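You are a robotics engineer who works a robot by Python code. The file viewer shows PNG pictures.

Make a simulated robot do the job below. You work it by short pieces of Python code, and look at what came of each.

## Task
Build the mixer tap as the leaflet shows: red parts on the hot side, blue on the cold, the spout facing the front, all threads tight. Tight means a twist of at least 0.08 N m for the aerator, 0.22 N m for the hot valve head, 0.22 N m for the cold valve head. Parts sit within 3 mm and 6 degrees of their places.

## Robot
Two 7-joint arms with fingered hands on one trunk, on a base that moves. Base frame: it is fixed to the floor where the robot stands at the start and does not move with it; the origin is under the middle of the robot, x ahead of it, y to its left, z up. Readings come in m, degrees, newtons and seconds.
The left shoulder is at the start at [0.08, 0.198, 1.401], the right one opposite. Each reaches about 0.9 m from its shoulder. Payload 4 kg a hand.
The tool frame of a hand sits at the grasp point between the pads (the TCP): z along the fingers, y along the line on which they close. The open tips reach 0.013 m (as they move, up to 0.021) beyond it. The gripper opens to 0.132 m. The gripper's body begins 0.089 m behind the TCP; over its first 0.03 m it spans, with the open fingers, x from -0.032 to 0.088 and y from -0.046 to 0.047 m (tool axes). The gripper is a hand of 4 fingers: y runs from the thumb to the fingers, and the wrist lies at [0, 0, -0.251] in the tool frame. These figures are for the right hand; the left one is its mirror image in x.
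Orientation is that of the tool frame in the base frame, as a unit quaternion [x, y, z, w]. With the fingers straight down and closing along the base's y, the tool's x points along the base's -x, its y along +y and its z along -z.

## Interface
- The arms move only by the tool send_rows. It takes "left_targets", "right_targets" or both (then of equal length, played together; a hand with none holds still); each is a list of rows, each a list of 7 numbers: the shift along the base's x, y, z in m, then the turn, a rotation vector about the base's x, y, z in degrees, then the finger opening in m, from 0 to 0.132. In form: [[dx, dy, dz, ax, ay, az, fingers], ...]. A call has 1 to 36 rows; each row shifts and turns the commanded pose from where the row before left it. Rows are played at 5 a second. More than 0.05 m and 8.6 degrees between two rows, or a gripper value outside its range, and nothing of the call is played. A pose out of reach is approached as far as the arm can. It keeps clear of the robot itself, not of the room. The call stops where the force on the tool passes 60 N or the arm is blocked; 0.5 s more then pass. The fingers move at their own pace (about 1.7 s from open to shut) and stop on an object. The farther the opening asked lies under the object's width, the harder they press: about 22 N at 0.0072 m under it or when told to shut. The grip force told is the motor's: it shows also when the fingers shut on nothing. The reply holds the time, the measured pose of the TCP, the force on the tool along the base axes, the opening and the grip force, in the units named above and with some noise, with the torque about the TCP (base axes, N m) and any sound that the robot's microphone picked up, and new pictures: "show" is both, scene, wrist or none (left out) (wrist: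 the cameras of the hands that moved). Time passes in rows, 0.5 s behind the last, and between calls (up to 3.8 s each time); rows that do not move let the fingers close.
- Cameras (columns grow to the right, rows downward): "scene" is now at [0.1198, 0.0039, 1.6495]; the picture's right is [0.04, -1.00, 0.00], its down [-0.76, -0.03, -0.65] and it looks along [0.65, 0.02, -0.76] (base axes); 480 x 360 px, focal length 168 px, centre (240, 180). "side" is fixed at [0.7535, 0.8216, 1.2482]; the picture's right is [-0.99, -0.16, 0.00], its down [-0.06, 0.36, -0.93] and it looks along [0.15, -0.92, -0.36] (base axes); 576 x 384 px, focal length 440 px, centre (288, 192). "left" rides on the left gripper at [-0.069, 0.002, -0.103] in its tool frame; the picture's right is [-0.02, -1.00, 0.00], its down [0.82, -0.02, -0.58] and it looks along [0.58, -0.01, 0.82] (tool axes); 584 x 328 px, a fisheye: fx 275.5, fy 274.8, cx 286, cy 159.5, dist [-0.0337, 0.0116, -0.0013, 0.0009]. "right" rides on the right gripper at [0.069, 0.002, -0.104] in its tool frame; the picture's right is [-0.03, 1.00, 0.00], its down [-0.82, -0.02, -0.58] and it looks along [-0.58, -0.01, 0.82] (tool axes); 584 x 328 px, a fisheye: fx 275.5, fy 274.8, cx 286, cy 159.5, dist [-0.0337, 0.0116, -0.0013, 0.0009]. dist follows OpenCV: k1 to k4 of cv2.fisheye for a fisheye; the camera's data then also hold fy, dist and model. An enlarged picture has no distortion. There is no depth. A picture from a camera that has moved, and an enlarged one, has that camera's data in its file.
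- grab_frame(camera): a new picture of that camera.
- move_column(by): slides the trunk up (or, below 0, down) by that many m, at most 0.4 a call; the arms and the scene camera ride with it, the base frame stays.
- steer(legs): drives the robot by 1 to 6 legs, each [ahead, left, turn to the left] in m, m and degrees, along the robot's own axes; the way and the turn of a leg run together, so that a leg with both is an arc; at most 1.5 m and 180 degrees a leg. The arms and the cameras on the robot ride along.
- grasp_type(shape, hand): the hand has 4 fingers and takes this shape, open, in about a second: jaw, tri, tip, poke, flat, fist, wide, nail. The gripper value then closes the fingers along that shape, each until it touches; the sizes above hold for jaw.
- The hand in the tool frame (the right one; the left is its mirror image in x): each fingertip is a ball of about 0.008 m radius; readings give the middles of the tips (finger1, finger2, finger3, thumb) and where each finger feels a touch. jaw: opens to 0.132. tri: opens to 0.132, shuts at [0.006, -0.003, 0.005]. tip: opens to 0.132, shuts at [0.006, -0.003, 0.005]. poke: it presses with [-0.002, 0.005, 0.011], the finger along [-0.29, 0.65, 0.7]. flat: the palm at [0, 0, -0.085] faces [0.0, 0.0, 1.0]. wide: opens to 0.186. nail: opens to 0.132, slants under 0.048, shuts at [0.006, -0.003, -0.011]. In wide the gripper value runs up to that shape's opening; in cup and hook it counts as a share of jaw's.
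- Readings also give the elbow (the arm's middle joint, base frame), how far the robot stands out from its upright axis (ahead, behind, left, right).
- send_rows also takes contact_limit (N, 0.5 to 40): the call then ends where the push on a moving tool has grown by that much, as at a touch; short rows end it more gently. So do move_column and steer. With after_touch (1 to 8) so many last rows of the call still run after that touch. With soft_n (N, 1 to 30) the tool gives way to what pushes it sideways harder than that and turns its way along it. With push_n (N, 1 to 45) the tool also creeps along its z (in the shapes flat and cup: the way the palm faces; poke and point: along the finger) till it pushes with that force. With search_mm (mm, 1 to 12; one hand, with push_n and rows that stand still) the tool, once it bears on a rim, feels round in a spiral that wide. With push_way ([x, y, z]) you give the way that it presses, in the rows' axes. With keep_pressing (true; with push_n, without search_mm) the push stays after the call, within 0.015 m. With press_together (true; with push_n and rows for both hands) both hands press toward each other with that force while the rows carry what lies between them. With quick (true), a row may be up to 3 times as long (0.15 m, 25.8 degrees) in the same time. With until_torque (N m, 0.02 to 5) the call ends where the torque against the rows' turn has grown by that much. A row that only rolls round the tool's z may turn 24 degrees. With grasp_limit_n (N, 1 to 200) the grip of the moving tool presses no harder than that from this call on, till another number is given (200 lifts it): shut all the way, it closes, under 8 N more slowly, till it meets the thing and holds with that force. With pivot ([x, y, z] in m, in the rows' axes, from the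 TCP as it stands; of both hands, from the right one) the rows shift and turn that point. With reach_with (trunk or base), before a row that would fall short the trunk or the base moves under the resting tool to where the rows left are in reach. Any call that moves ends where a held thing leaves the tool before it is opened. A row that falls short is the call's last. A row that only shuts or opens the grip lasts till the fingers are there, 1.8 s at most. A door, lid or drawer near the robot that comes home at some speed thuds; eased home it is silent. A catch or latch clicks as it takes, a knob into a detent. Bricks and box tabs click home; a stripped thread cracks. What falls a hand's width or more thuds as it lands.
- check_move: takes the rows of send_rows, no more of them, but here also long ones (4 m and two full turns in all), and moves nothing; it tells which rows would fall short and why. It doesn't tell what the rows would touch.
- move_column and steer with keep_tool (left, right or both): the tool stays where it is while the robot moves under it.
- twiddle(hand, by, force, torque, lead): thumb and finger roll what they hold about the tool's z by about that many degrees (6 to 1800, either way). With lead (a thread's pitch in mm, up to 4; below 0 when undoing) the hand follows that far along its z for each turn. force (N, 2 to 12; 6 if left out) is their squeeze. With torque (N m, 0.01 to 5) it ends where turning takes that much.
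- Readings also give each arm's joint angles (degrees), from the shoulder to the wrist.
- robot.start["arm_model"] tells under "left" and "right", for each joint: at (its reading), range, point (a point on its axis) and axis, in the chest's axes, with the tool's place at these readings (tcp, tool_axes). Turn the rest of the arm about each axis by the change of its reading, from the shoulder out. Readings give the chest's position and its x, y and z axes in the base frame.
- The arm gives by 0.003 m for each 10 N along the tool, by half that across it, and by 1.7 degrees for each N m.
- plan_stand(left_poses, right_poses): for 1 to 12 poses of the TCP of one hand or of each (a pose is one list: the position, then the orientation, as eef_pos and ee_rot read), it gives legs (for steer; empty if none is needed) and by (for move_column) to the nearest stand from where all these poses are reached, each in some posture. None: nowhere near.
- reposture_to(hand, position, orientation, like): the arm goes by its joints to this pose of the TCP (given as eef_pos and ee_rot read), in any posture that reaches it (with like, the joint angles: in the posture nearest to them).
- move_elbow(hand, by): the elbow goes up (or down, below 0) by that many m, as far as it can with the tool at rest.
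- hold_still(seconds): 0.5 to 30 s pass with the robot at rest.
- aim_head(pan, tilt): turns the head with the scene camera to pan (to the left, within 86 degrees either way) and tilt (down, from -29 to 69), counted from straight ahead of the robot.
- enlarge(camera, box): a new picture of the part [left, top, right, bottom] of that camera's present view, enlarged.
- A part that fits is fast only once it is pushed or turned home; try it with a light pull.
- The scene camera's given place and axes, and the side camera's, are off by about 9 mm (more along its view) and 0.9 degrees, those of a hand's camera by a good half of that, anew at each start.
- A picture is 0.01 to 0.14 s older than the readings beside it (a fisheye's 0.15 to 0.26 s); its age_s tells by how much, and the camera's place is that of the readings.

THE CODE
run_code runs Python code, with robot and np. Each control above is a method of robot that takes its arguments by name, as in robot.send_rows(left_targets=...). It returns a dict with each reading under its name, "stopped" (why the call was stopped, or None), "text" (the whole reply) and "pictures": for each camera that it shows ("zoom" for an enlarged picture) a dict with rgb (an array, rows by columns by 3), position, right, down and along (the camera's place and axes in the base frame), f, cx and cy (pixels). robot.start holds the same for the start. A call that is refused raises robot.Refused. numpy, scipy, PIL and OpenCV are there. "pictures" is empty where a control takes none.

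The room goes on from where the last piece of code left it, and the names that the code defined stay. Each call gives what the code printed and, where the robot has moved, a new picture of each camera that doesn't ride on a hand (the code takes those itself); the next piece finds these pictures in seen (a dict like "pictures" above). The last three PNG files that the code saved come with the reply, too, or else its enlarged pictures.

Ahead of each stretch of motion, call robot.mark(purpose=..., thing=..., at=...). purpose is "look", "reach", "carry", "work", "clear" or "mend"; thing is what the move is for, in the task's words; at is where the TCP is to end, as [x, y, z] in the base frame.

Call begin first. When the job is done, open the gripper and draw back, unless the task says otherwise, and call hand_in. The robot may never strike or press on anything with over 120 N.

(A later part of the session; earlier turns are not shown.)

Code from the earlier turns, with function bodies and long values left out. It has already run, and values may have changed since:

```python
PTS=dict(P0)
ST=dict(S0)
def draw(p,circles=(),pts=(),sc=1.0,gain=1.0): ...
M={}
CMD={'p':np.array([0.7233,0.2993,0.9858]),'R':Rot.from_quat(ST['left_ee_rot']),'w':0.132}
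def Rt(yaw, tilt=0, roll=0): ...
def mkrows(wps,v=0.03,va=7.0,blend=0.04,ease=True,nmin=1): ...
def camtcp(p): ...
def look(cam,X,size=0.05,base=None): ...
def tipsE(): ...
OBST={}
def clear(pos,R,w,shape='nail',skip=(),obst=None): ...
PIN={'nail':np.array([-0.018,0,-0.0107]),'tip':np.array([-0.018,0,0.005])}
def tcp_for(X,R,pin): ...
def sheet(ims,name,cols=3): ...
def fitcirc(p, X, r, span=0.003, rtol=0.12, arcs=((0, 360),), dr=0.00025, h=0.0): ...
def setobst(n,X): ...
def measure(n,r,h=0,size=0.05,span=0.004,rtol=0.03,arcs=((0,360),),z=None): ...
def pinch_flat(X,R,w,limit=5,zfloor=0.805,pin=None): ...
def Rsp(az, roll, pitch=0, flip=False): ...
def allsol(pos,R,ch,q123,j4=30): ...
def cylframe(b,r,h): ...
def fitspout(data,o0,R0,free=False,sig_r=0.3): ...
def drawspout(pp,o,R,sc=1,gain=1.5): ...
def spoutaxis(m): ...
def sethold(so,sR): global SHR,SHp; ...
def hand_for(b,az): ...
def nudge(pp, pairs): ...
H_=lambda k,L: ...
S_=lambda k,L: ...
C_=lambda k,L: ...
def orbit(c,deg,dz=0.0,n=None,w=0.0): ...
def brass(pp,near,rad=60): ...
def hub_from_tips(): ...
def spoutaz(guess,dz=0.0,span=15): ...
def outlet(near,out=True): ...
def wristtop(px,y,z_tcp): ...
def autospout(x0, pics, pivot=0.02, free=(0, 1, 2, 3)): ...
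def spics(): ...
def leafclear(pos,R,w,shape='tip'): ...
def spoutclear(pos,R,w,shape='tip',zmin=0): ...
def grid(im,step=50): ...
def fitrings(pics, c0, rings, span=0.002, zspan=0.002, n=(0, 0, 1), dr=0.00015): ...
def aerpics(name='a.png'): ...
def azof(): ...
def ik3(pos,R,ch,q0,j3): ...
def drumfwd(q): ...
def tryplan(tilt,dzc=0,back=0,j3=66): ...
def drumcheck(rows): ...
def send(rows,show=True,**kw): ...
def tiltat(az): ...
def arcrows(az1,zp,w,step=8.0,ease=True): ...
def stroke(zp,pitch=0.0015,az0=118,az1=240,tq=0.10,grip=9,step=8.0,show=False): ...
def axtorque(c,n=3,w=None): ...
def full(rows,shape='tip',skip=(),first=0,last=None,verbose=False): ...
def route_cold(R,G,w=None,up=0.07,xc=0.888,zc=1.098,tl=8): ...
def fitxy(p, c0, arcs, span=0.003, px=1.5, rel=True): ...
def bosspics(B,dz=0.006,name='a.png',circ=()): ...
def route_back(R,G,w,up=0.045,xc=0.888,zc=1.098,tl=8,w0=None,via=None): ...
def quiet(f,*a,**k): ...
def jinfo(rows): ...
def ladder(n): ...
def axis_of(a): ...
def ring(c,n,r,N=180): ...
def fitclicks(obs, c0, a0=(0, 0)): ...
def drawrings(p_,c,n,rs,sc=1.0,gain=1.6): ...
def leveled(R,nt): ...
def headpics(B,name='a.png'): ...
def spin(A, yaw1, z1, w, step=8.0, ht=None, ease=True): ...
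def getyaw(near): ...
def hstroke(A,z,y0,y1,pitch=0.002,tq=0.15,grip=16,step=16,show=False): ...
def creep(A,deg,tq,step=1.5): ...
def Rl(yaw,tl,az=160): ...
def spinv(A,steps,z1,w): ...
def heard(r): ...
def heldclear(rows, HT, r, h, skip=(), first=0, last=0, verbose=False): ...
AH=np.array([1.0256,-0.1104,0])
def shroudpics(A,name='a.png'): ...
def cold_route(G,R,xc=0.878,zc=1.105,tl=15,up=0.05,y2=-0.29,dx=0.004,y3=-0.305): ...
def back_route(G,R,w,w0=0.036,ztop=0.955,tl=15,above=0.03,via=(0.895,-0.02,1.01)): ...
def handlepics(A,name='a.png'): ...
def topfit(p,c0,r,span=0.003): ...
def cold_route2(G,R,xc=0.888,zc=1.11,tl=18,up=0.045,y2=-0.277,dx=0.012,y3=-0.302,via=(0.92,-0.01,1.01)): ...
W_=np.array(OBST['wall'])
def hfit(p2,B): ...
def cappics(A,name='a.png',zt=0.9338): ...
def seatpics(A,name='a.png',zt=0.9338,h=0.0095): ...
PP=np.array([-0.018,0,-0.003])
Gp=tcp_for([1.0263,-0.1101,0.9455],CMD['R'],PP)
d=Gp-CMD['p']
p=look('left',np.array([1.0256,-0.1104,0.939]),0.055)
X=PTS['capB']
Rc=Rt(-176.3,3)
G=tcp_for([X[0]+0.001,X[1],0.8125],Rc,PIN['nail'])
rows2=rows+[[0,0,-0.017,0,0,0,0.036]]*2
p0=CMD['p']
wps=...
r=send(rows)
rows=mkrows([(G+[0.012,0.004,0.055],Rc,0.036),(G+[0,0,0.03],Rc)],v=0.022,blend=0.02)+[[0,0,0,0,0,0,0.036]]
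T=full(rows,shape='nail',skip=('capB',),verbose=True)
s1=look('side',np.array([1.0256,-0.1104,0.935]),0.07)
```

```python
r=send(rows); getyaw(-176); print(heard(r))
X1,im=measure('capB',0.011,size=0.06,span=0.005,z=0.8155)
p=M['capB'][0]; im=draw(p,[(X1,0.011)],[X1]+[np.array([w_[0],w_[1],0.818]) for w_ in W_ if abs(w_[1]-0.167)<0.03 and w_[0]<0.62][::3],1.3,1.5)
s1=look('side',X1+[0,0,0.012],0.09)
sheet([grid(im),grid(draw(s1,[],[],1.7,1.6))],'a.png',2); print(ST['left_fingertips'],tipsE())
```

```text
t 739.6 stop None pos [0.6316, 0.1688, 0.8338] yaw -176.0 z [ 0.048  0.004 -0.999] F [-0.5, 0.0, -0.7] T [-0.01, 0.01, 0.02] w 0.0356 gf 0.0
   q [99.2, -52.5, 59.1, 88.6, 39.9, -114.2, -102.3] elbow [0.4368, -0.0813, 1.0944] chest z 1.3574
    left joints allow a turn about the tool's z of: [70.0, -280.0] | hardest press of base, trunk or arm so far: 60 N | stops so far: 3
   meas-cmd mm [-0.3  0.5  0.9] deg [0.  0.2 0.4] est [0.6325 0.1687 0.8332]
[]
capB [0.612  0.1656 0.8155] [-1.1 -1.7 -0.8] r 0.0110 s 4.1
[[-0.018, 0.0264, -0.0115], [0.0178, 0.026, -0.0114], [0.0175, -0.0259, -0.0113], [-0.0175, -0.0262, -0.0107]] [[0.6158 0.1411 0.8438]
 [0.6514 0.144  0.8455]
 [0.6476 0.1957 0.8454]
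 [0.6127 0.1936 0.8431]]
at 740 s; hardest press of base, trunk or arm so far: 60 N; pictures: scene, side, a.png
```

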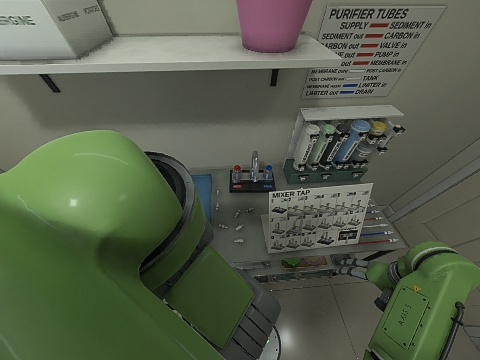

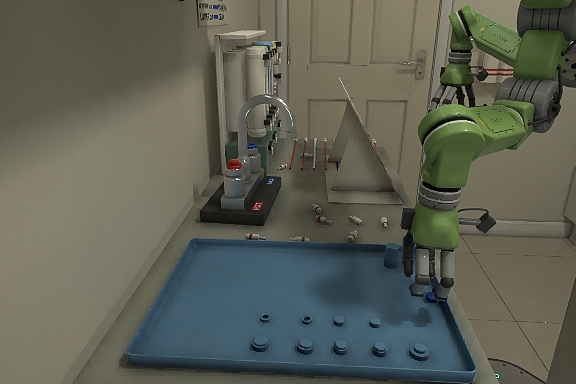

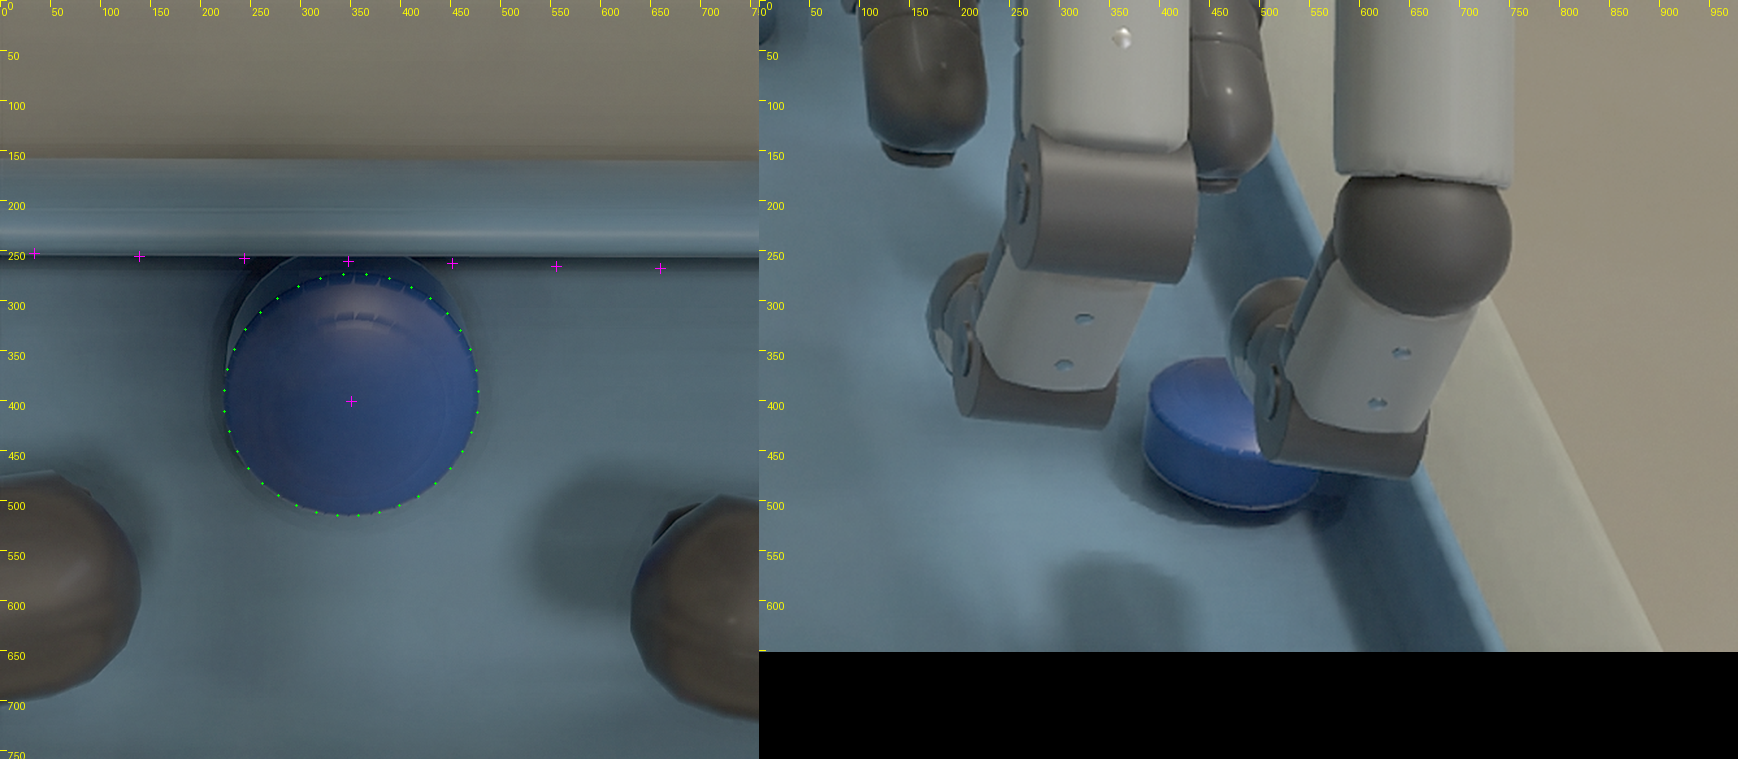

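```python
setobst('capB',X1); Rc=Rt(-176.6,3)
ok=pinch_flat(X1+[0.0006,0,0],Rc,0.036,limit=5,zfloor=0.8042); print(ok)
c0=np.array([X1[0],X1[1],0.8155]); p=look('left',c0,0.045); s1=look('side',c0+[0,0,-0.002],0.07)
Xh,r_,s_=fitcirc(p,c0,0.011,0.004,0.04,((0,360),),dr=0.00015,h=0); print(Xh,r_,s_,CMD['R'].inv().apply(Xh-CMD['p'])); print(tipsE())
sheet([draw(p,[(Xh,r_)],[Xh],1,1.5),draw(s1,[],[],1.6,1.6)],'a.png',2)
```

```text
t 742.7 stop stopped in row 6 (left hand): the force on the tool changed by as much as was asked; the commanded pose now lies on the row's line, as far along as the tool got pos [0.6319, 0.1672, 0.8029] yaw -177.0 z [ 0.054  0.001 -0.999] F [0.1, -0.5, 1.0] T [-0.05, -0.02, -0.02] w 0.0359 gf 0.1
   q [99.6, -49.9, 54.3, 86.4, 37.0, -107.9, -107.0] elbow [0.4385, -0.084, 1.0862] chest z 1.3574
    left_touch: [[-0.0232, 0.0213, -0.0029], -, -, -] | left joints allow a turn about the tool's z of: [70.0, -280.0] | hardest press of base, trunk or arm so far: 60 N | stops so far: 3 | stopped in row 6 (left hand): the force on the tool changed by as much as was asked; the commanded pose now lies on the row's line, as far along as the tool got
   meas-cmd mm [0.6 0.7 3.2] deg [-0.  -0.1 -0.3] est [0.6317 0.1674 0.8024]
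t 744.8 stop None pos [0.6303, 0.1694, 0.8021] yaw -177.0 z [ 0.054  0.003 -0.999] F [-0.9, 0.9, 2.1] T [-0.02, 0.07, 0.0] w 0.0098 gf 5.3
   q [99.6, -49.7, 54.2, 86.2, 36.8, -107.8, -107.1] elbow [0.439, -0.0801, 1.084] chest z 1.3575
    left_mean force: [0.13, 0.04, 2.63] | left_touch: [[-0.0185, 0.0119, -0.01], -, -, [-0.0204, -0.0108, -0.0082]] | left joints allow a turn about the tool's z of: [70.0, -280.0] | hardest press of base, trunk or arm so far: 60 N | stops so far: 3
   meas-cmd mm [-1.   1.7 -1.2] deg [0.1 0.  0. ] est [0.6307 0.1691 0.8012]
[[-0.0178, 0.0164, -0.0112], [0.0182, 0.0068, -0.0111], [0.0181, -0.0053, -0.0103], [-0.0175, -0.0177, -0.0108]]
True
[0.6119 0.1688 0.8155] 0.010604736910617293 4.491126394140537 [-0.018  -0.0008 -0.0153]
[[0.6132 0.1517 0.8114]
 [0.6486 0.1633 0.8133]
 [0.6479 0.1753 0.8125]
 [0.6117 0.1858 0.8111]]
at 745 s; hardest press of base, trunk or arm so far: 60 N; pictures: scene, side, a.png
```

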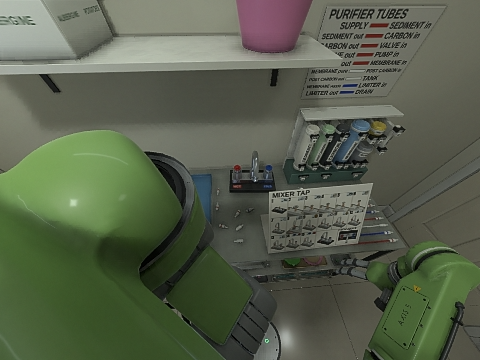

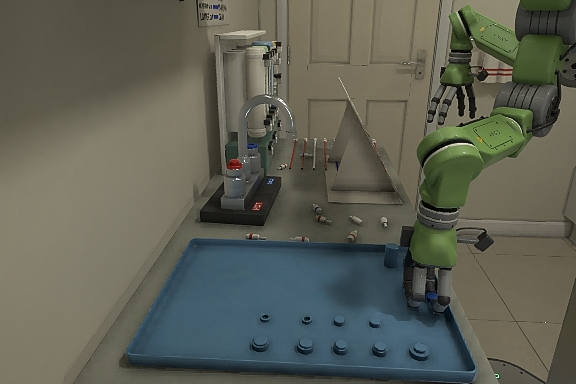

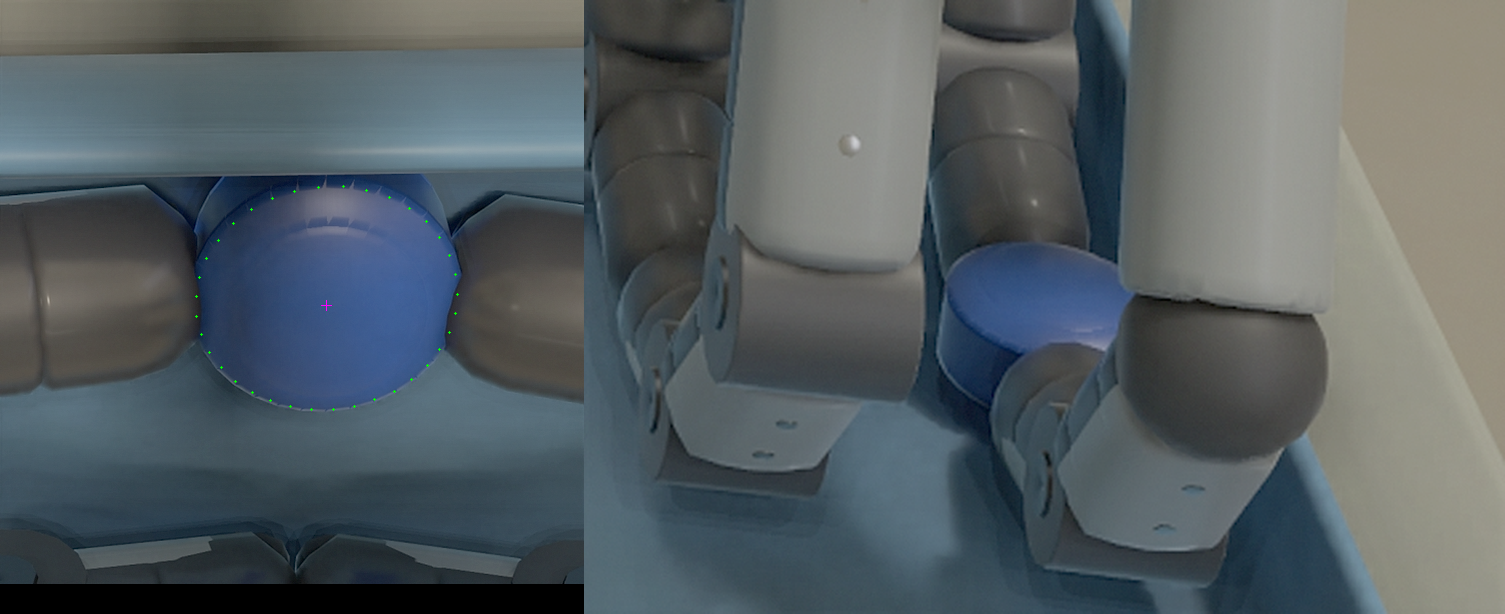

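```python
HT=np.array([-0.0184,-0.0008,-0.0151]); Rp=Rt(-205,3); p0=CMD['p']
AC=np.array([1.0284,-0.2803,0]); G=tcp_for([AC[0],AC[1],0.934+0.012+0.015],Rp,HT); print(G)
wps=[(p0+[0.002,0,0.045],CMD['R'],0.0),(np.array([0.77,0.165,0.915]),Rt(-177,4)),(np.array([0.90,0.0,1.0]),Rt(-180,9)),(np.array([0.897,-0.125,1.095]),Rt(-180,16)),(np.array([0.895,-0.2,1.098]),Rt(-180,16)),(np.array([0.905,-0.282,1.095]),Rt(-182,15)),(np.array([0.995,-0.308,1.03]),Rt(-195,8)),(G+[-0.004,-0.003,0.02],Rp),(G,Rp)]
rows=mkrows(wps,v=0.034,blend=0.028); rows[0][:3]=[rows[0][0],rows[0][1],rows[0][2]]; rows+=[[0,0,0,0,0,0,0.0]]
T=full([r_[:6]+[0.02] for r_ in rows],shape='nail',skip=('capB',),verbose=True); jinfo(rows); heldclear(rows,HT,0.011,0.012,skip=('capB',)); print(np.round(np.array(rows)[:3,:3],4))
print(clear(G-[0,0,0.016],Rp,0.03,'nail',skip=('tap_cold',))[:2],clear(G-[0,0,0.002],Rp,0.03,'nail',skip=('tap_cold',))[:2])
```

```text
[ 1.0454 -0.2891  0.9469]
0 [0.631 0.169 0.815] [  5 397 359 392 282 404 130  65  61 370] [  99  -51   56   87   38 -110 -106] wall
1 [0.638 0.169 0.84 ] [ 28 386 357 391 287 381 127  61  61 353] [  98  -53   60   89   41 -115 -102] wall
2 [0.66  0.168 0.86 ] [ 57 369 354 384 291 351 117  52  62 346] [  94  -52   64   88   43 -120  -95] peg
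3 [0.69  0.167 0.875] [ 62 349 351 373 293 321 106  42  70 350] [  89  -50   68   84   45 -123  -88] peg
4 [0.72  0.167 0.89 ] [ 75 331 348 361 293 291  96  36  84 356] [  85  -47   71   80   46 -126  -82] peg
5 [0.749 0.165 0.905] [ 95 315 346 350 291 262  90  34 103 365] [  81  -43   74   75   48 -128  -76] peg
6 [0.775 0.155 0.919] [114 295 335 336 288 237  83  31 116 369] [  77  -41   76   72   49 -130  -71] peg
7 [0.795 0.133 0.932] [129 268 313 319 284 218  74  25 121 366] [  72  -41   79   71   50 -131  -66] peg
8 [0.815 0.108 0.944] [141 239 290 299 272 200  65  20 127 364] [  67  -41   81   70   50 -132  -61] wall
9 [0.834 0.084 0.957] [144 211 267 279 259 182  57  18 136 365] [  62  -40   83   68   51 -133  -56] wall
10 [0.853 0.06  0.969] [152 184 246 260 246 164  52  20 147 368] [  57  -38   85   65   51 -133  -51] wall
11 [0.872 0.035 0.982] [161 158 225 243 232 147  50  25 161 375] [  53  -35   86   62   51 -134  -47] tap_hot
12 [0.89  0.011 0.995] [142 133 207 228 219 130  50  33 174 382] [  48  -31   87   58   51 -134  -43] tap_hot
13 [ 0.899 -0.015  1.012] [135 108 186 220 210 114  48  35 180 380] [  44  -30   90   57   51 -135  -39] tap_hot
14 [ 0.899 -0.041  1.031] [142  85 163 221 204  99  41  33 178 371] [  40  -32   93   57   51 -137  -34] tap_hot
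15 [ 0.898 -0.068  1.052] [152  69 142 225 198  85  38  36 180 363] [  36  -31   94   59   52 -140  -28] tap_hot
16 [ 0.898 -0.095  1.072] [168  56 127 232 193  74  37  41 183 358] [  31  -30   95   59   53 -143  -22] tap_hot
17 [ 0.897 -0.123  1.089] [183  48 116 237 187  67  39  49 188 357] [  27  -28   95   60   53 -146  -16] tap_hot
18 [ 0.896 -0.154  1.096] [191  42 106 236 177  64  44  60 195 366] [  22  -24   95   57   53 -147  -11] tap_hot
19 [ 0.896 -0.187  1.097] [198  39  98 232 166  64  52  71 203 379] [  17  -21   94   53   51 -146   -7] tap_hot
20 [ 0.898 -0.221  1.097] [199  38  97 229 155  62  66  85 214 398] [  13  -15   92   49   50 -146   -5] tap_cold
21 [ 0.902 -0.254  1.096] [193  44  97 225 144  58  84 101 228 420] [  10   -8   89   44   48 -144   -3] tap_cold
22 [ 0.913 -0.279  1.089] [182  47 103 215 131  53 105 117 246 445] [   8   -1   83   41   47 -142   -5] tap_cold
23 [ 0.936 -0.291  1.073] [156  42 103 193 117  49 129 136 269 477] [  10    7   75   38   46 -138  -11] tap_cold
24 [ 0.962 -0.298  1.054] [129  33 109 169 105  61 153 158 295 511] [  12   16   65   35   45 -134  -19] tap_cold
25 [ 0.988 -0.304  1.034] [105  29 123 148  99  79 176 180 320 544] [  13   24   55   31   44 -129  -27] tap_cold
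26 [ 1.01  -0.303  1.01 ] [ 78  26 140 127  97 101 195 199 342 572] [  15   32   45   29   42 -124  -36] tap_cold
27 [ 1.029 -0.296  0.984] [ 51  20 159 106  99 126 211 217 361 598] [  17   40   35   26   40 -118  -45] tap_cold
28 [ 1.042 -0.291  0.96 ] [ 27  20 175  89 101 149 225 231 377 617] [  18   47   25   23   37 -112  -52] tap_cold
29 [ 1.045 -0.289  0.947] [ 15  20 179  80  98 162 227 234 379 622] [  19   48   22   23   35 -109  -53] tap_cold
30 [ 1.045 -0.289  0.947] [ 15  20 179  80  98 162 227 234 379 622] [  19   48   22   23   35 -109  -53] tap_cold
rows 31 | hand: obst 5 (wall,0) spout 20 leaf 97 | arm: spout 80 leaf 97 shelf 49 | trunk: back 37 drum 18 elbow 61 | reach 622 | q [  19   48   22   23   35 -109  -53]
   jmin [   8  -53   22   23   35 -147 -106] jmax [  99   48   95   89   53 -109   -3]
held: [('wall', 0, 0), ('tap_cold', 14, 29), ('spout', 47, 20), ('body', 87, 29), ('peg', 88, 3)]
[[ 0.0006 -0.      0.0134]
 [ 0.0067 -0.0002  0.0249]
 [ 0.0218 -0.0006  0.0203]]
[(np.float64(0.018256609538548192), 'spout'), (np.float64(0.07092696442957702), 'body')] [(np.float64(0.018343643403636367), 'spout'), (np.float64(0.08492696442957703), 'body')]
at 745 s; hardest press of base, trunk or arm so far: 60 N; pictures: none, as the robot has not moved
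```

```python
save=dict(CMD); CMD['p']=p0+[0.001,0,0.016]
wps=[(p0+[0.003,0,0.05],CMD['R'],0.0),(np.array([0.80,0.18,0.905]),Rt(-177,3)),(np.array([0.925,0.025,0.975]),Rt(-180,7)),(np.array([0.90,-0.125,1.095]),Rt(-180,16)),(np.array([0.895,-0.2,1.098]),Rt(-180,16)),(np.array([0.905,-0.282,1.095]),Rt(-182,15)),(np.array([0.995,-0.308,1.03]),Rt(-195,8)),(G+[-0.004,-0.003,0.02],Rp),(G,Rp)]
rows=mkrows(wps,v=0.035,blend=0.028); CMD['p']=p0
rows=[[0.0005,0,0.008,0,0,0,0.0]]*2+rows+[[0,0,0,0,0,0,0.0]]
T=full([r_[:6]+[0.02] for r_ in rows],shape='nail',skip=('capB',)); jinfo(rows); heldclear(rows,HT,0.011,0.012,skip=('capB',),first=2)
assert T[:,7].min()>24 and len(rows)<=36
robot.mark(purpose='carry',thing='blue index cap',at=[float(G[0]),float(G[1]),float(G[2]-0.016)])
r=send(rows); getyaw(-205); print(heard(r)); OB_cB=OBST.pop('capB')
Xh,c,p,p2,s1=cappics(AC,zt=0.9342)
```

```text
rows 33 | hand: obst 2 (wall,0) spout 20 leaf 97 | arm: spout 81 leaf 99 shelf 48 | trunk: back 41 drum 40 elbow 61 | reach 622 | q [  19   48   22   23   35 -109  -54]
   jmin [   8  -53   22   23   35 -147 -106] jmax [  99   48   95   89   53 -109   -4]
held: [('wall', 6, 2), ('tap_cold', 14, 31), ('spout', 47, 22), ('stubW', 85, 5), ('body', 87, 31)]
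t 752.0 stop None pos [1.0475, -0.2923, 0.9444] yaw 155.0 z [ 0.042 -0.022 -0.999] F [-0.1, -0.8, -0.9] T [-0.02, 0.01, -0.02] w 0.0084 gf 4.9
   q [19.1, 53.0, 18.5, 18.5, 33.5, -105.5, -55.6] elbow [0.7601, -0.1531, 1.2343] chest z 1.354
    left_touch: [[-0.0184, 0.0111, -0.0109], -, -, [-0.0194, -0.0115, -0.0116]] | left joints allow a turn about the tool's z of: [120.0, -230.0] | hardest press of base, trunk or arm so far: 60 N | stops so far: 3
   meas-cmd mm [ 2.5 -3.2 -2.3] deg [-0.1  0.3  0.1] est [ 1.0479 -0.2923  0.9446]
[]
cap [ 1.0304 -0.2839  0.9588] 0.01091782116484371 4.907973099035546 tool [-0.0187 -0.0002 -0.0151]
handle [ 1.0295 -0.281   0.9342] 6.94905469196489 cap-handle mm [ 0.96 -2.9  24.62]
at 752 s; hardest press of base, trunk or arm so far: 60 N; pictures: scene, side, a.png
```

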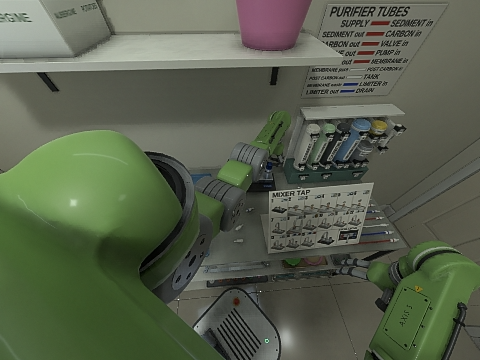

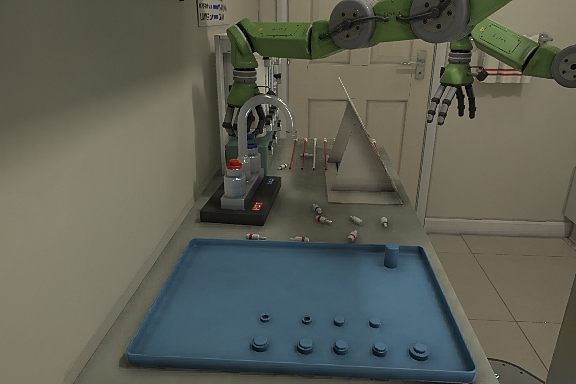

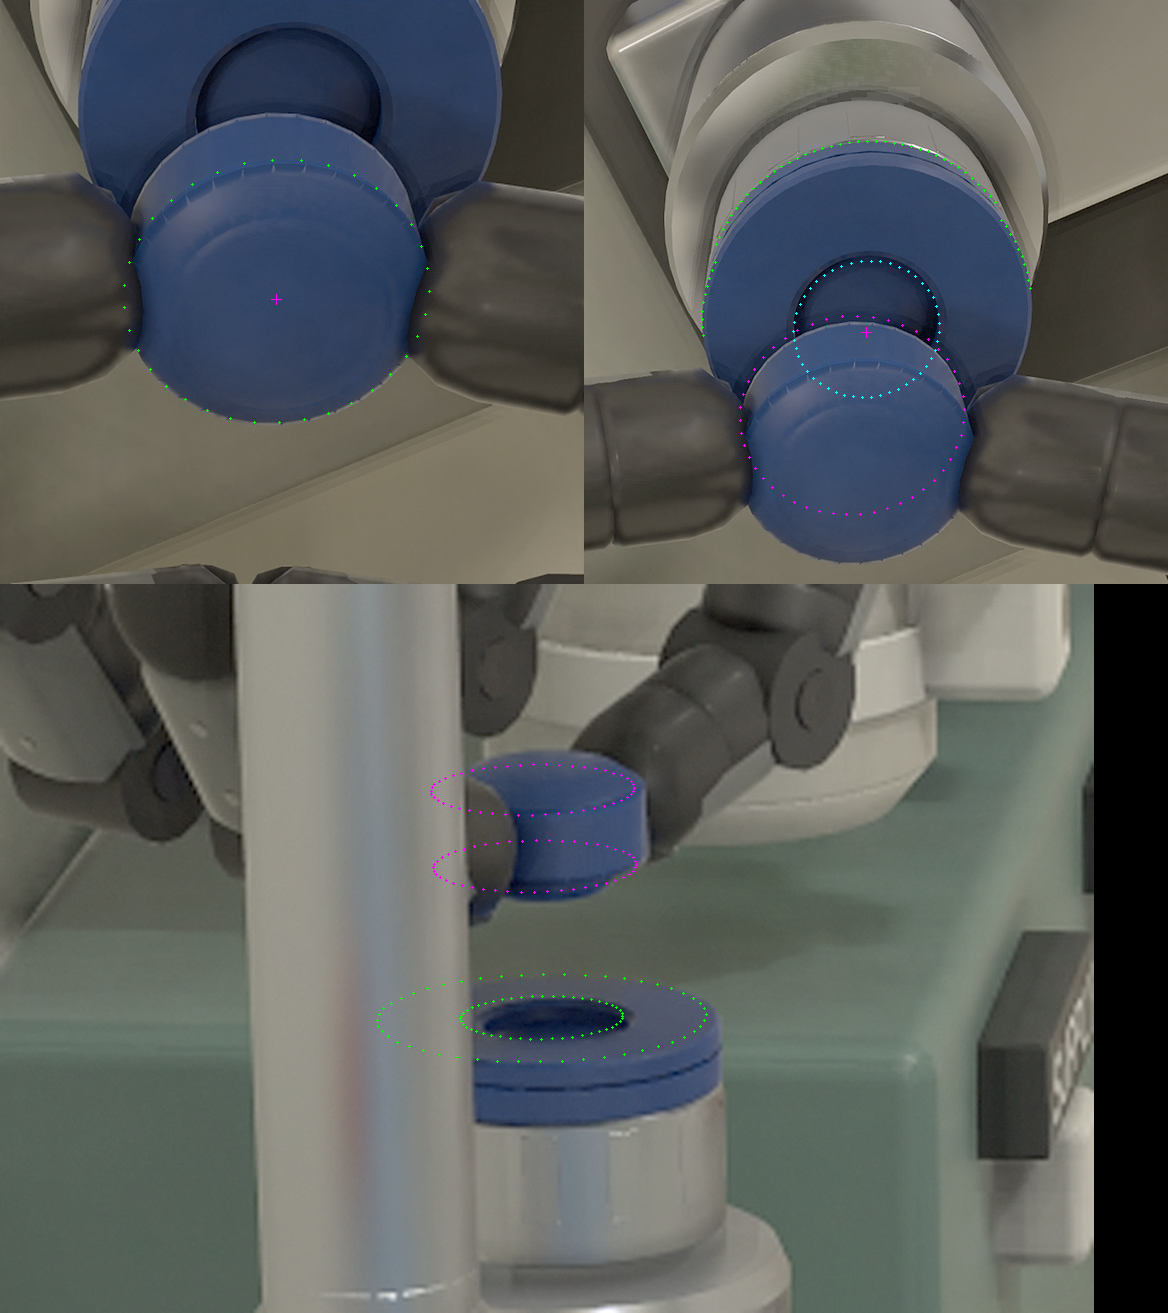

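```python
HT=CMD['R'].inv().apply(Xh-CMD['p'])
r=send([[-0.0006,0.0015,-0.0015,0,0,0,0.0],[-0.0006,0.0015,-0.0035,0,0,0,0.0],[0,0,-0.0035,0,0,0,0.0],[0,0,-0.0015,0,0,0,0.0],[0,0,0,0,0,0,0.0]],contact_limit=2.5)
Xh,c,p,p2,s1=cappics(np.array([1.0293,-0.2808]),zt=0.9342)
```

```text
t 754.0 stop None pos [1.0456, -0.286, 0.9348] yaw 155.0 z [ 0.044 -0.022 -0.999] F [0.2, -0.1, 0.0] T [0.0, -0.01, -0.01] w 0.0084 gf 4.8
   q [19.4, 51.4, 18.9, 19.3, 33.2, -104.8, -56.3] elbow [0.7563, -0.149, 1.2264] chest z 1.354
    left_touch: [[-0.0175, 0.0107, -0.0114], -, -, [-0.0187, -0.0107, -0.0112]] | left joints allow a turn about the tool's z of: [120.0, -230.0] | hardest press of base, trunk or arm so far: 60 N | stops so far: 3
   meas-cmd mm [-1.   2.7  0.2] deg [ 0.  -0.1  0. ] est [ 1.0462 -0.2879  0.9347]
cap [ 1.0287 -0.2795  0.9489] 0.010935826633026197 4.688052542012242 tool [-0.0187 -0.0002 -0.0151]
handle [ 1.0292 -0.281   0.9342] 6.469530751176841 cap-handle mm [-0.51  1.47 14.7 ]
at 754 s; hardest press of base, trunk or arm so far: 60 N; pictures: scene, side, a.png
```

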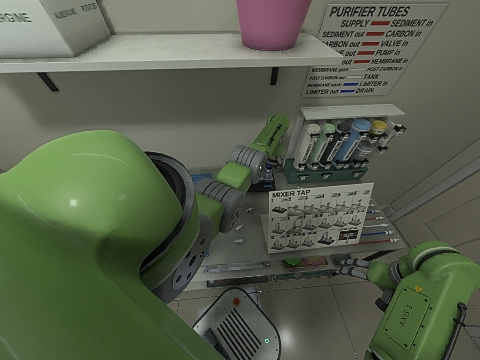

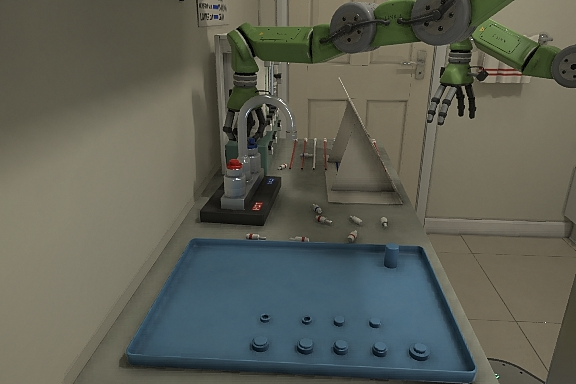

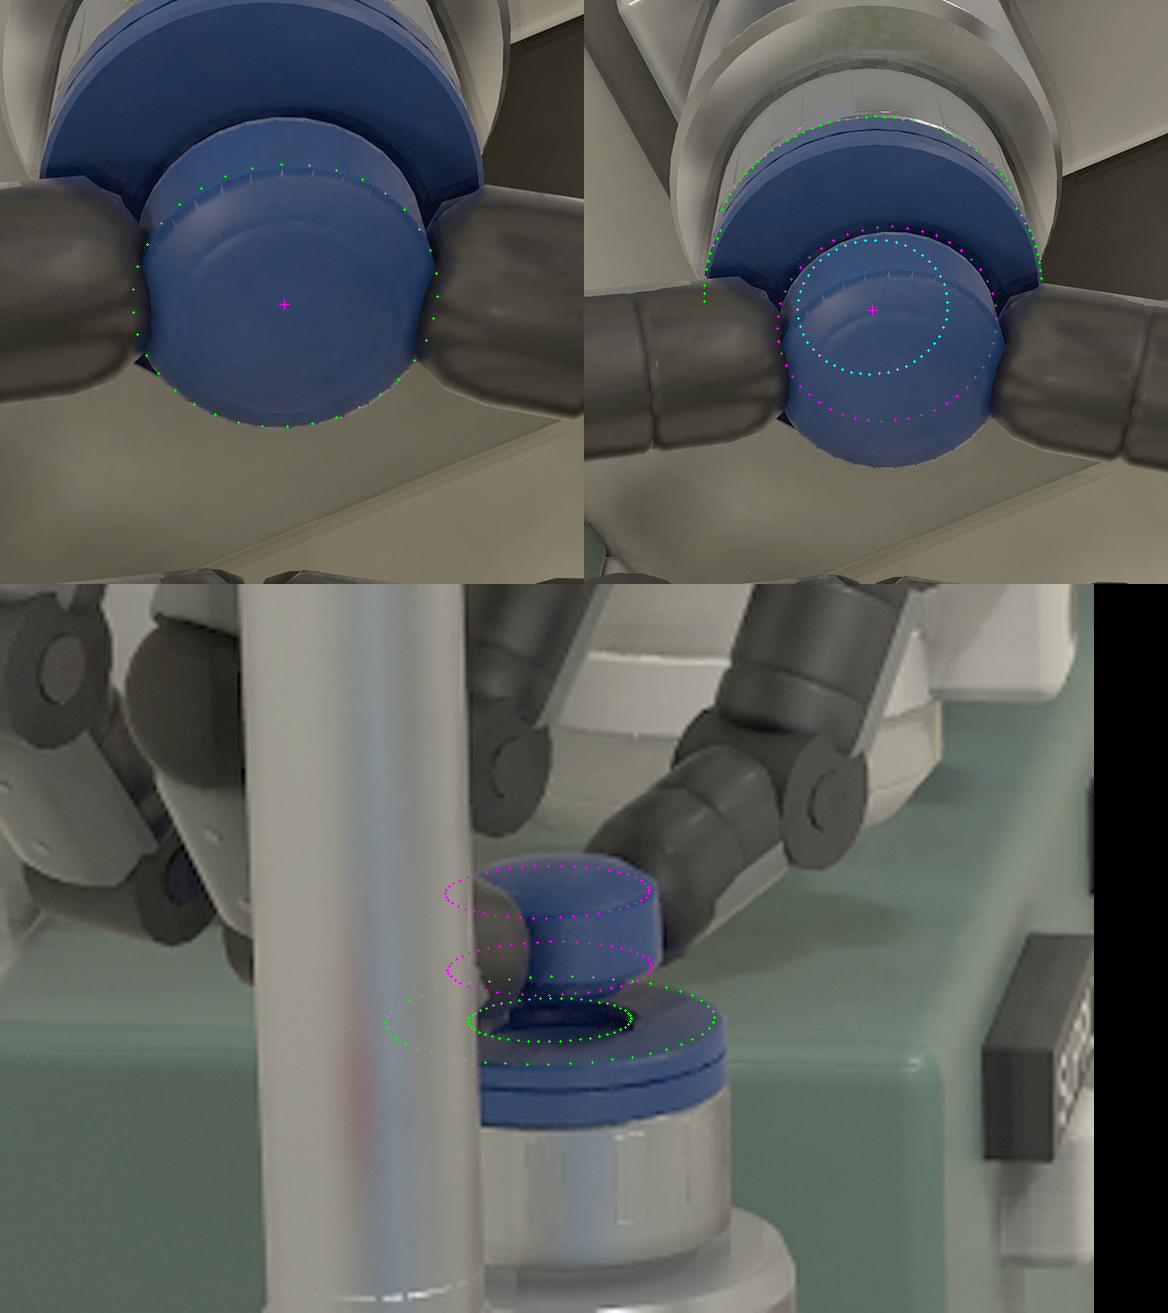

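```python
r=send([[0.0002,-0.0012,-0.0003,0,0,0,0.0],[0,0,-0.0007,0,0,0,0.0]]+[[0,0,-0.001,0,0,0,0.0]]*6,contact_limit=2.0); print(heard(r))
Xh,c,p,p2,s1=cappics(np.array([1.0293,-0.2808]),zt=0.9342)
```

```text
t 756.1 stop stopped in row 8 (left hand): the force on the tool changed by as much as was asked; the commanded pose now lies on the row's line, as far along as the tool got pos [1.0451, -0.2892, 0.9316] yaw 155.2 z [ 0.042 -0.022 -0.999] F [-0.3, 0.0, 1.0] T [0.02, 0.02, 0.0] w 0.0082 gf 5.4
   q [19.3, 52.2, 17.6, 19.0, 32.7, -103.8, -56.6] elbow [0.7572, -0.1485, 1.2259] chest z 1.354
    left_touch: [[-0.0186, 0.0107, -0.0091], -, -, [-0.0184, -0.0116, -0.0108]] | left joints allow a turn about the tool's z of: [120.0, -230.0] | hardest press of base, trunk or arm so far: 60 N | stops so far: 3 | stopped in row 8 (left hand): the force on the tool changed by as much as was asked; the commanded pose now lies on the row's line, as far along as the tool got
   meas-cmd mm [-1.2 -0.3  4.2] deg [0.  0.1 0.1] est [ 1.0451 -0.2894  0.9319]
[]
cap [ 1.0275 -0.2811  0.9462] 0.010813909931856661 4.869437307626836 tool [-0.0189 -0.0001 -0.0151]
handle [ 1.0285 -0.2813  0.9342] 6.0096700950102475 cap-handle mm [-1.03  0.2  11.96]
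at 756 s; hardest press of base, trunk or arm so far: 60 N; pictures: scene, side, a.png
```

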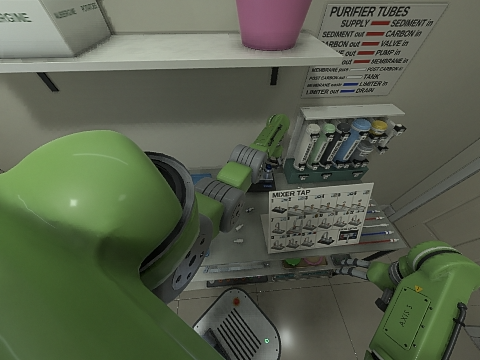

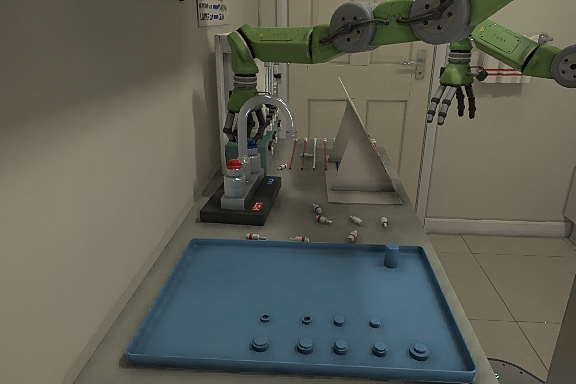

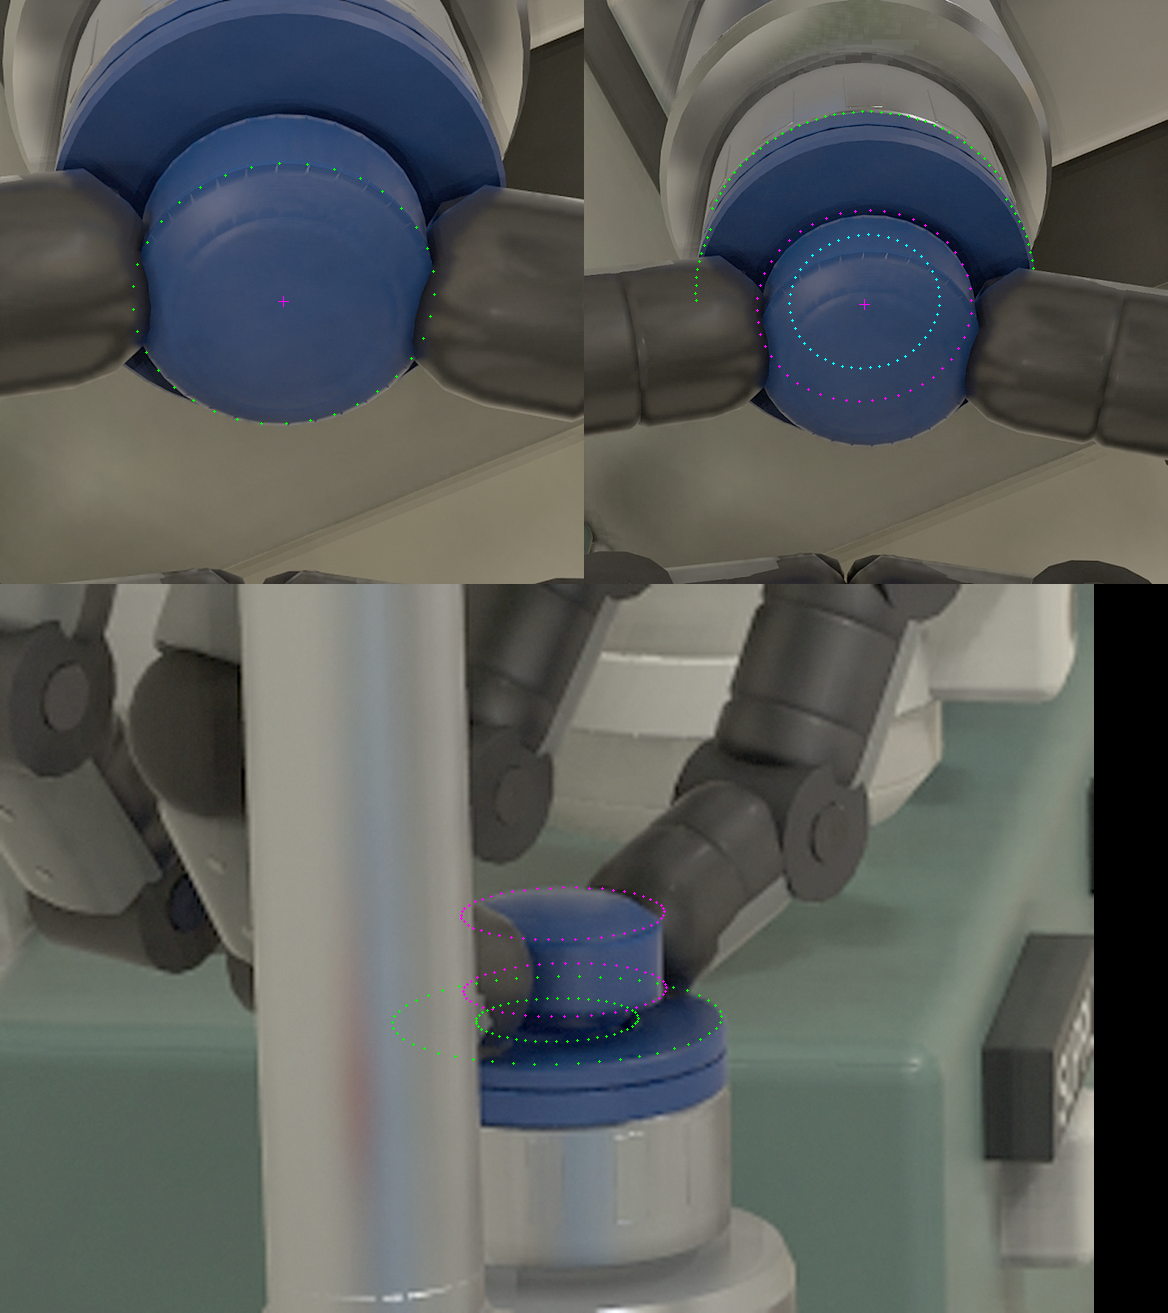

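```python
robot.mark(purpose='clear',thing='blue index cap',at=[float(x) for x in CMD['p']+[0,0,0.017]])
r=send([[0,0,0,0,0,0,0.03],[0,0,0.004,0,0,0,0.03],[0,0,0.008,0,0,0,0.03],[0,0,0.005,0,0,0,0.03],[0,0,0,0,0,0,0.03]]); print(heard(r),ST['left_fingertips'])
Xc,c,p2,s1=seatpics(np.array([1.029,-0.281]),zt=0.9342)
```

```text
t 758.3 stop None pos [1.0447, -0.2892, 0.9488] yaw 155.2 z [ 0.044 -0.022 -0.999] F [-0.4, -1.0, 0.0] T [0.03, 0.01, 0.02] w 0.031 gf 0.1
   q [19.2, 50.4, 21.9, 19.0, 34.3, -107.2, -54.9] elbow [0.756, -0.1505, 1.229] chest z 1.354
    left joints allow a turn about the tool's z of: [120.0, -230.0] | hardest press of base, trunk or arm so far: 60 N | stops so far: 3
   meas-cmd mm [-0.1  1.  -0.4] deg [-0.  -0.1 -0.1] est [ 1.0451 -0.2889  0.9487]
[] [[-0.0186, 0.0231, -0.0113], [0.0176, 0.0231, -0.0115], [0.0183, -0.0229, -0.0111], [-0.018, -0.0229, -0.0111]]
handle [ 1.0293 -0.2809  0.9342] cap [ 1.0297 -0.2808  0.9437] 0.011242567483931518 6.947645991460289 cap-handle [0.37 0.03 9.5 ]
at 758 s; hardest press of base, trunk or arm so far: 60 N; pictures: scene, side, a.png
```

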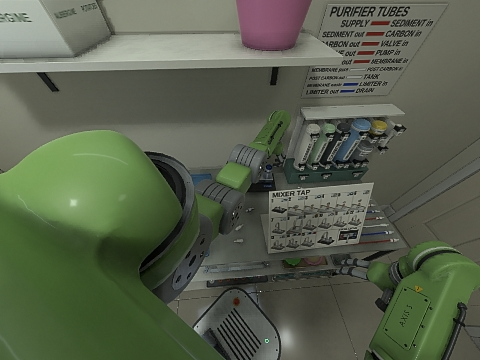

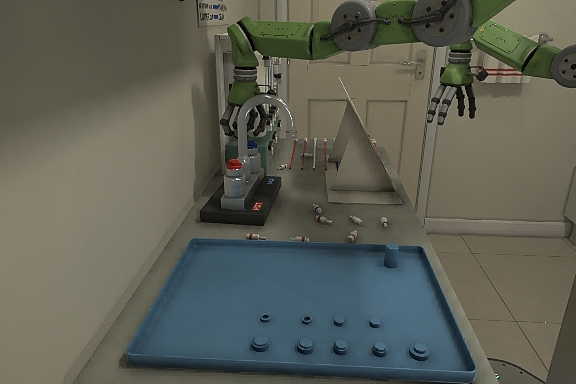

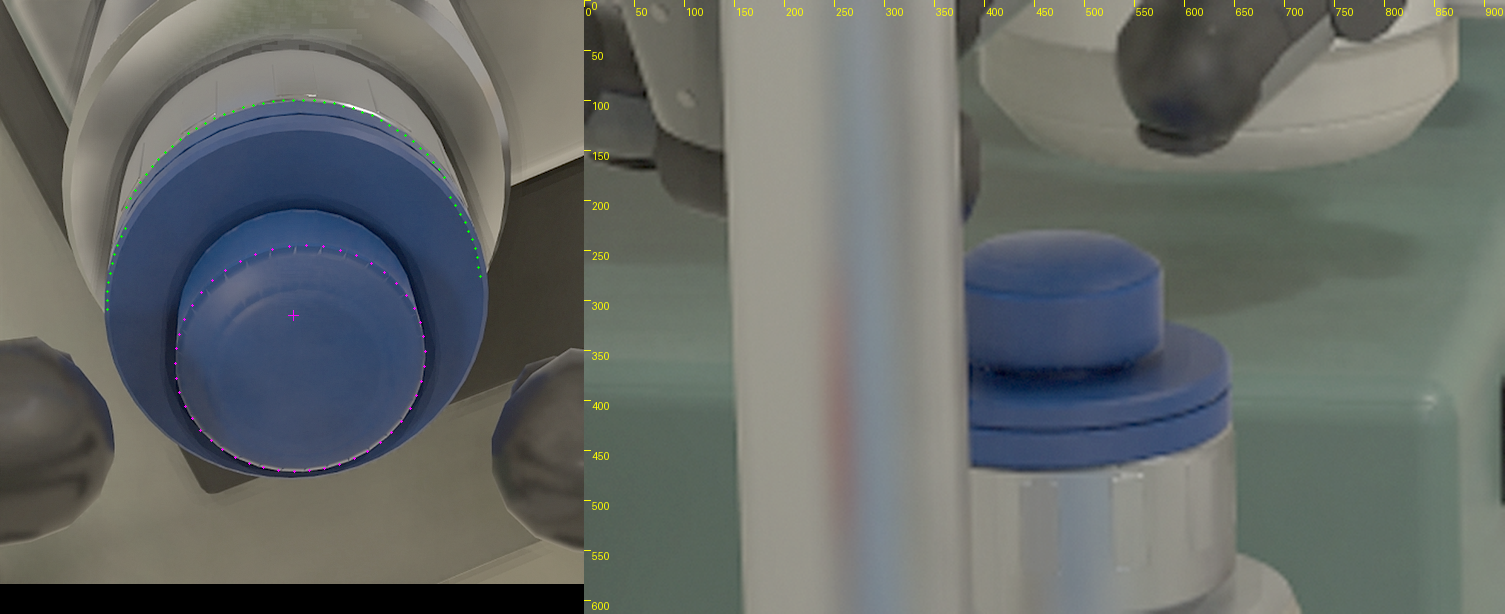

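```python
Gp=tcp_for([1.0290,-0.2808,0.9455],CMD['R'],PP); d=Gp-CMD['p']; print(d)
robot.mark(purpose='work',thing='blue index cap (press home)',at=[float(x) for x in Gp-[0,0,0.003]])
r=send([[0,0,0,0,0,0,0.0]],grasp_limit_n=12,show=False); print(ST['left_fingertips'],ST['left_force'])
r=send([[float(d[0]),float(d[1]),-0.001,0,0,0,0.0],[0,0,-0.0015,0,0,0,0.0]]+[[0,0,-0.001,0,0,0,0.0]]*12,contact_limit=12); print(heard(r),ST['left_fingertips'])
s1=look('side',np.array([1.029,-0.281,0.9392]),0.06); p=look('left',np.array([1.029,-0.281,0.939]),0.055)
sheet([draw(p,[],[],1,1.6),grid(draw(s1,[],[],1.6,1.7))],'a.png',2)
```

```text
[ 0.0004  0.0005 -0.0053]
[[-0.0175, 0.0053, -0.0116], [0.0183, 0.0061, -0.0097], [0.0171, -0.0058, -0.0103], [-0.0178, -0.0077, -0.0113]] [0.6, -0.6, -1.2]
t 763.3 stop None pos [1.0466, -0.288, 0.9395] yaw 155.0 z [ 0.045 -0.02  -0.999] F [-0.6, 0.5, 9.2] T [0.06, 0.15, 0.02] w 0.0 gf 11.8
   q [19.3, 52.6, 18.4, 18.5, 33.1, -104.7, -56.3] elbow [0.7579, -0.1484, 1.2337] chest z 1.3534
    left joints allow a turn about the tool's z of: [120.0, -230.0] | heard: snap | hardest press of base, trunk or arm so far: 60 N | stops so far: 3
   meas-cmd mm [ 1.1 -0.   5.4] deg [ 0.1 -0.  -0.1] est [ 1.0465 -0.2883  0.9395]
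['heard: snap'] [[-0.0178, 0.0026, -0.0122], [0.0183, 0.0061, -0.0097], [0.0183, -0.0053, -0.0099], [-0.0177, -0.0064, -0.0112]]
at 763 s; hardest press of base, trunk or arm so far: 60 N; pictures: scene, side, a.png
```

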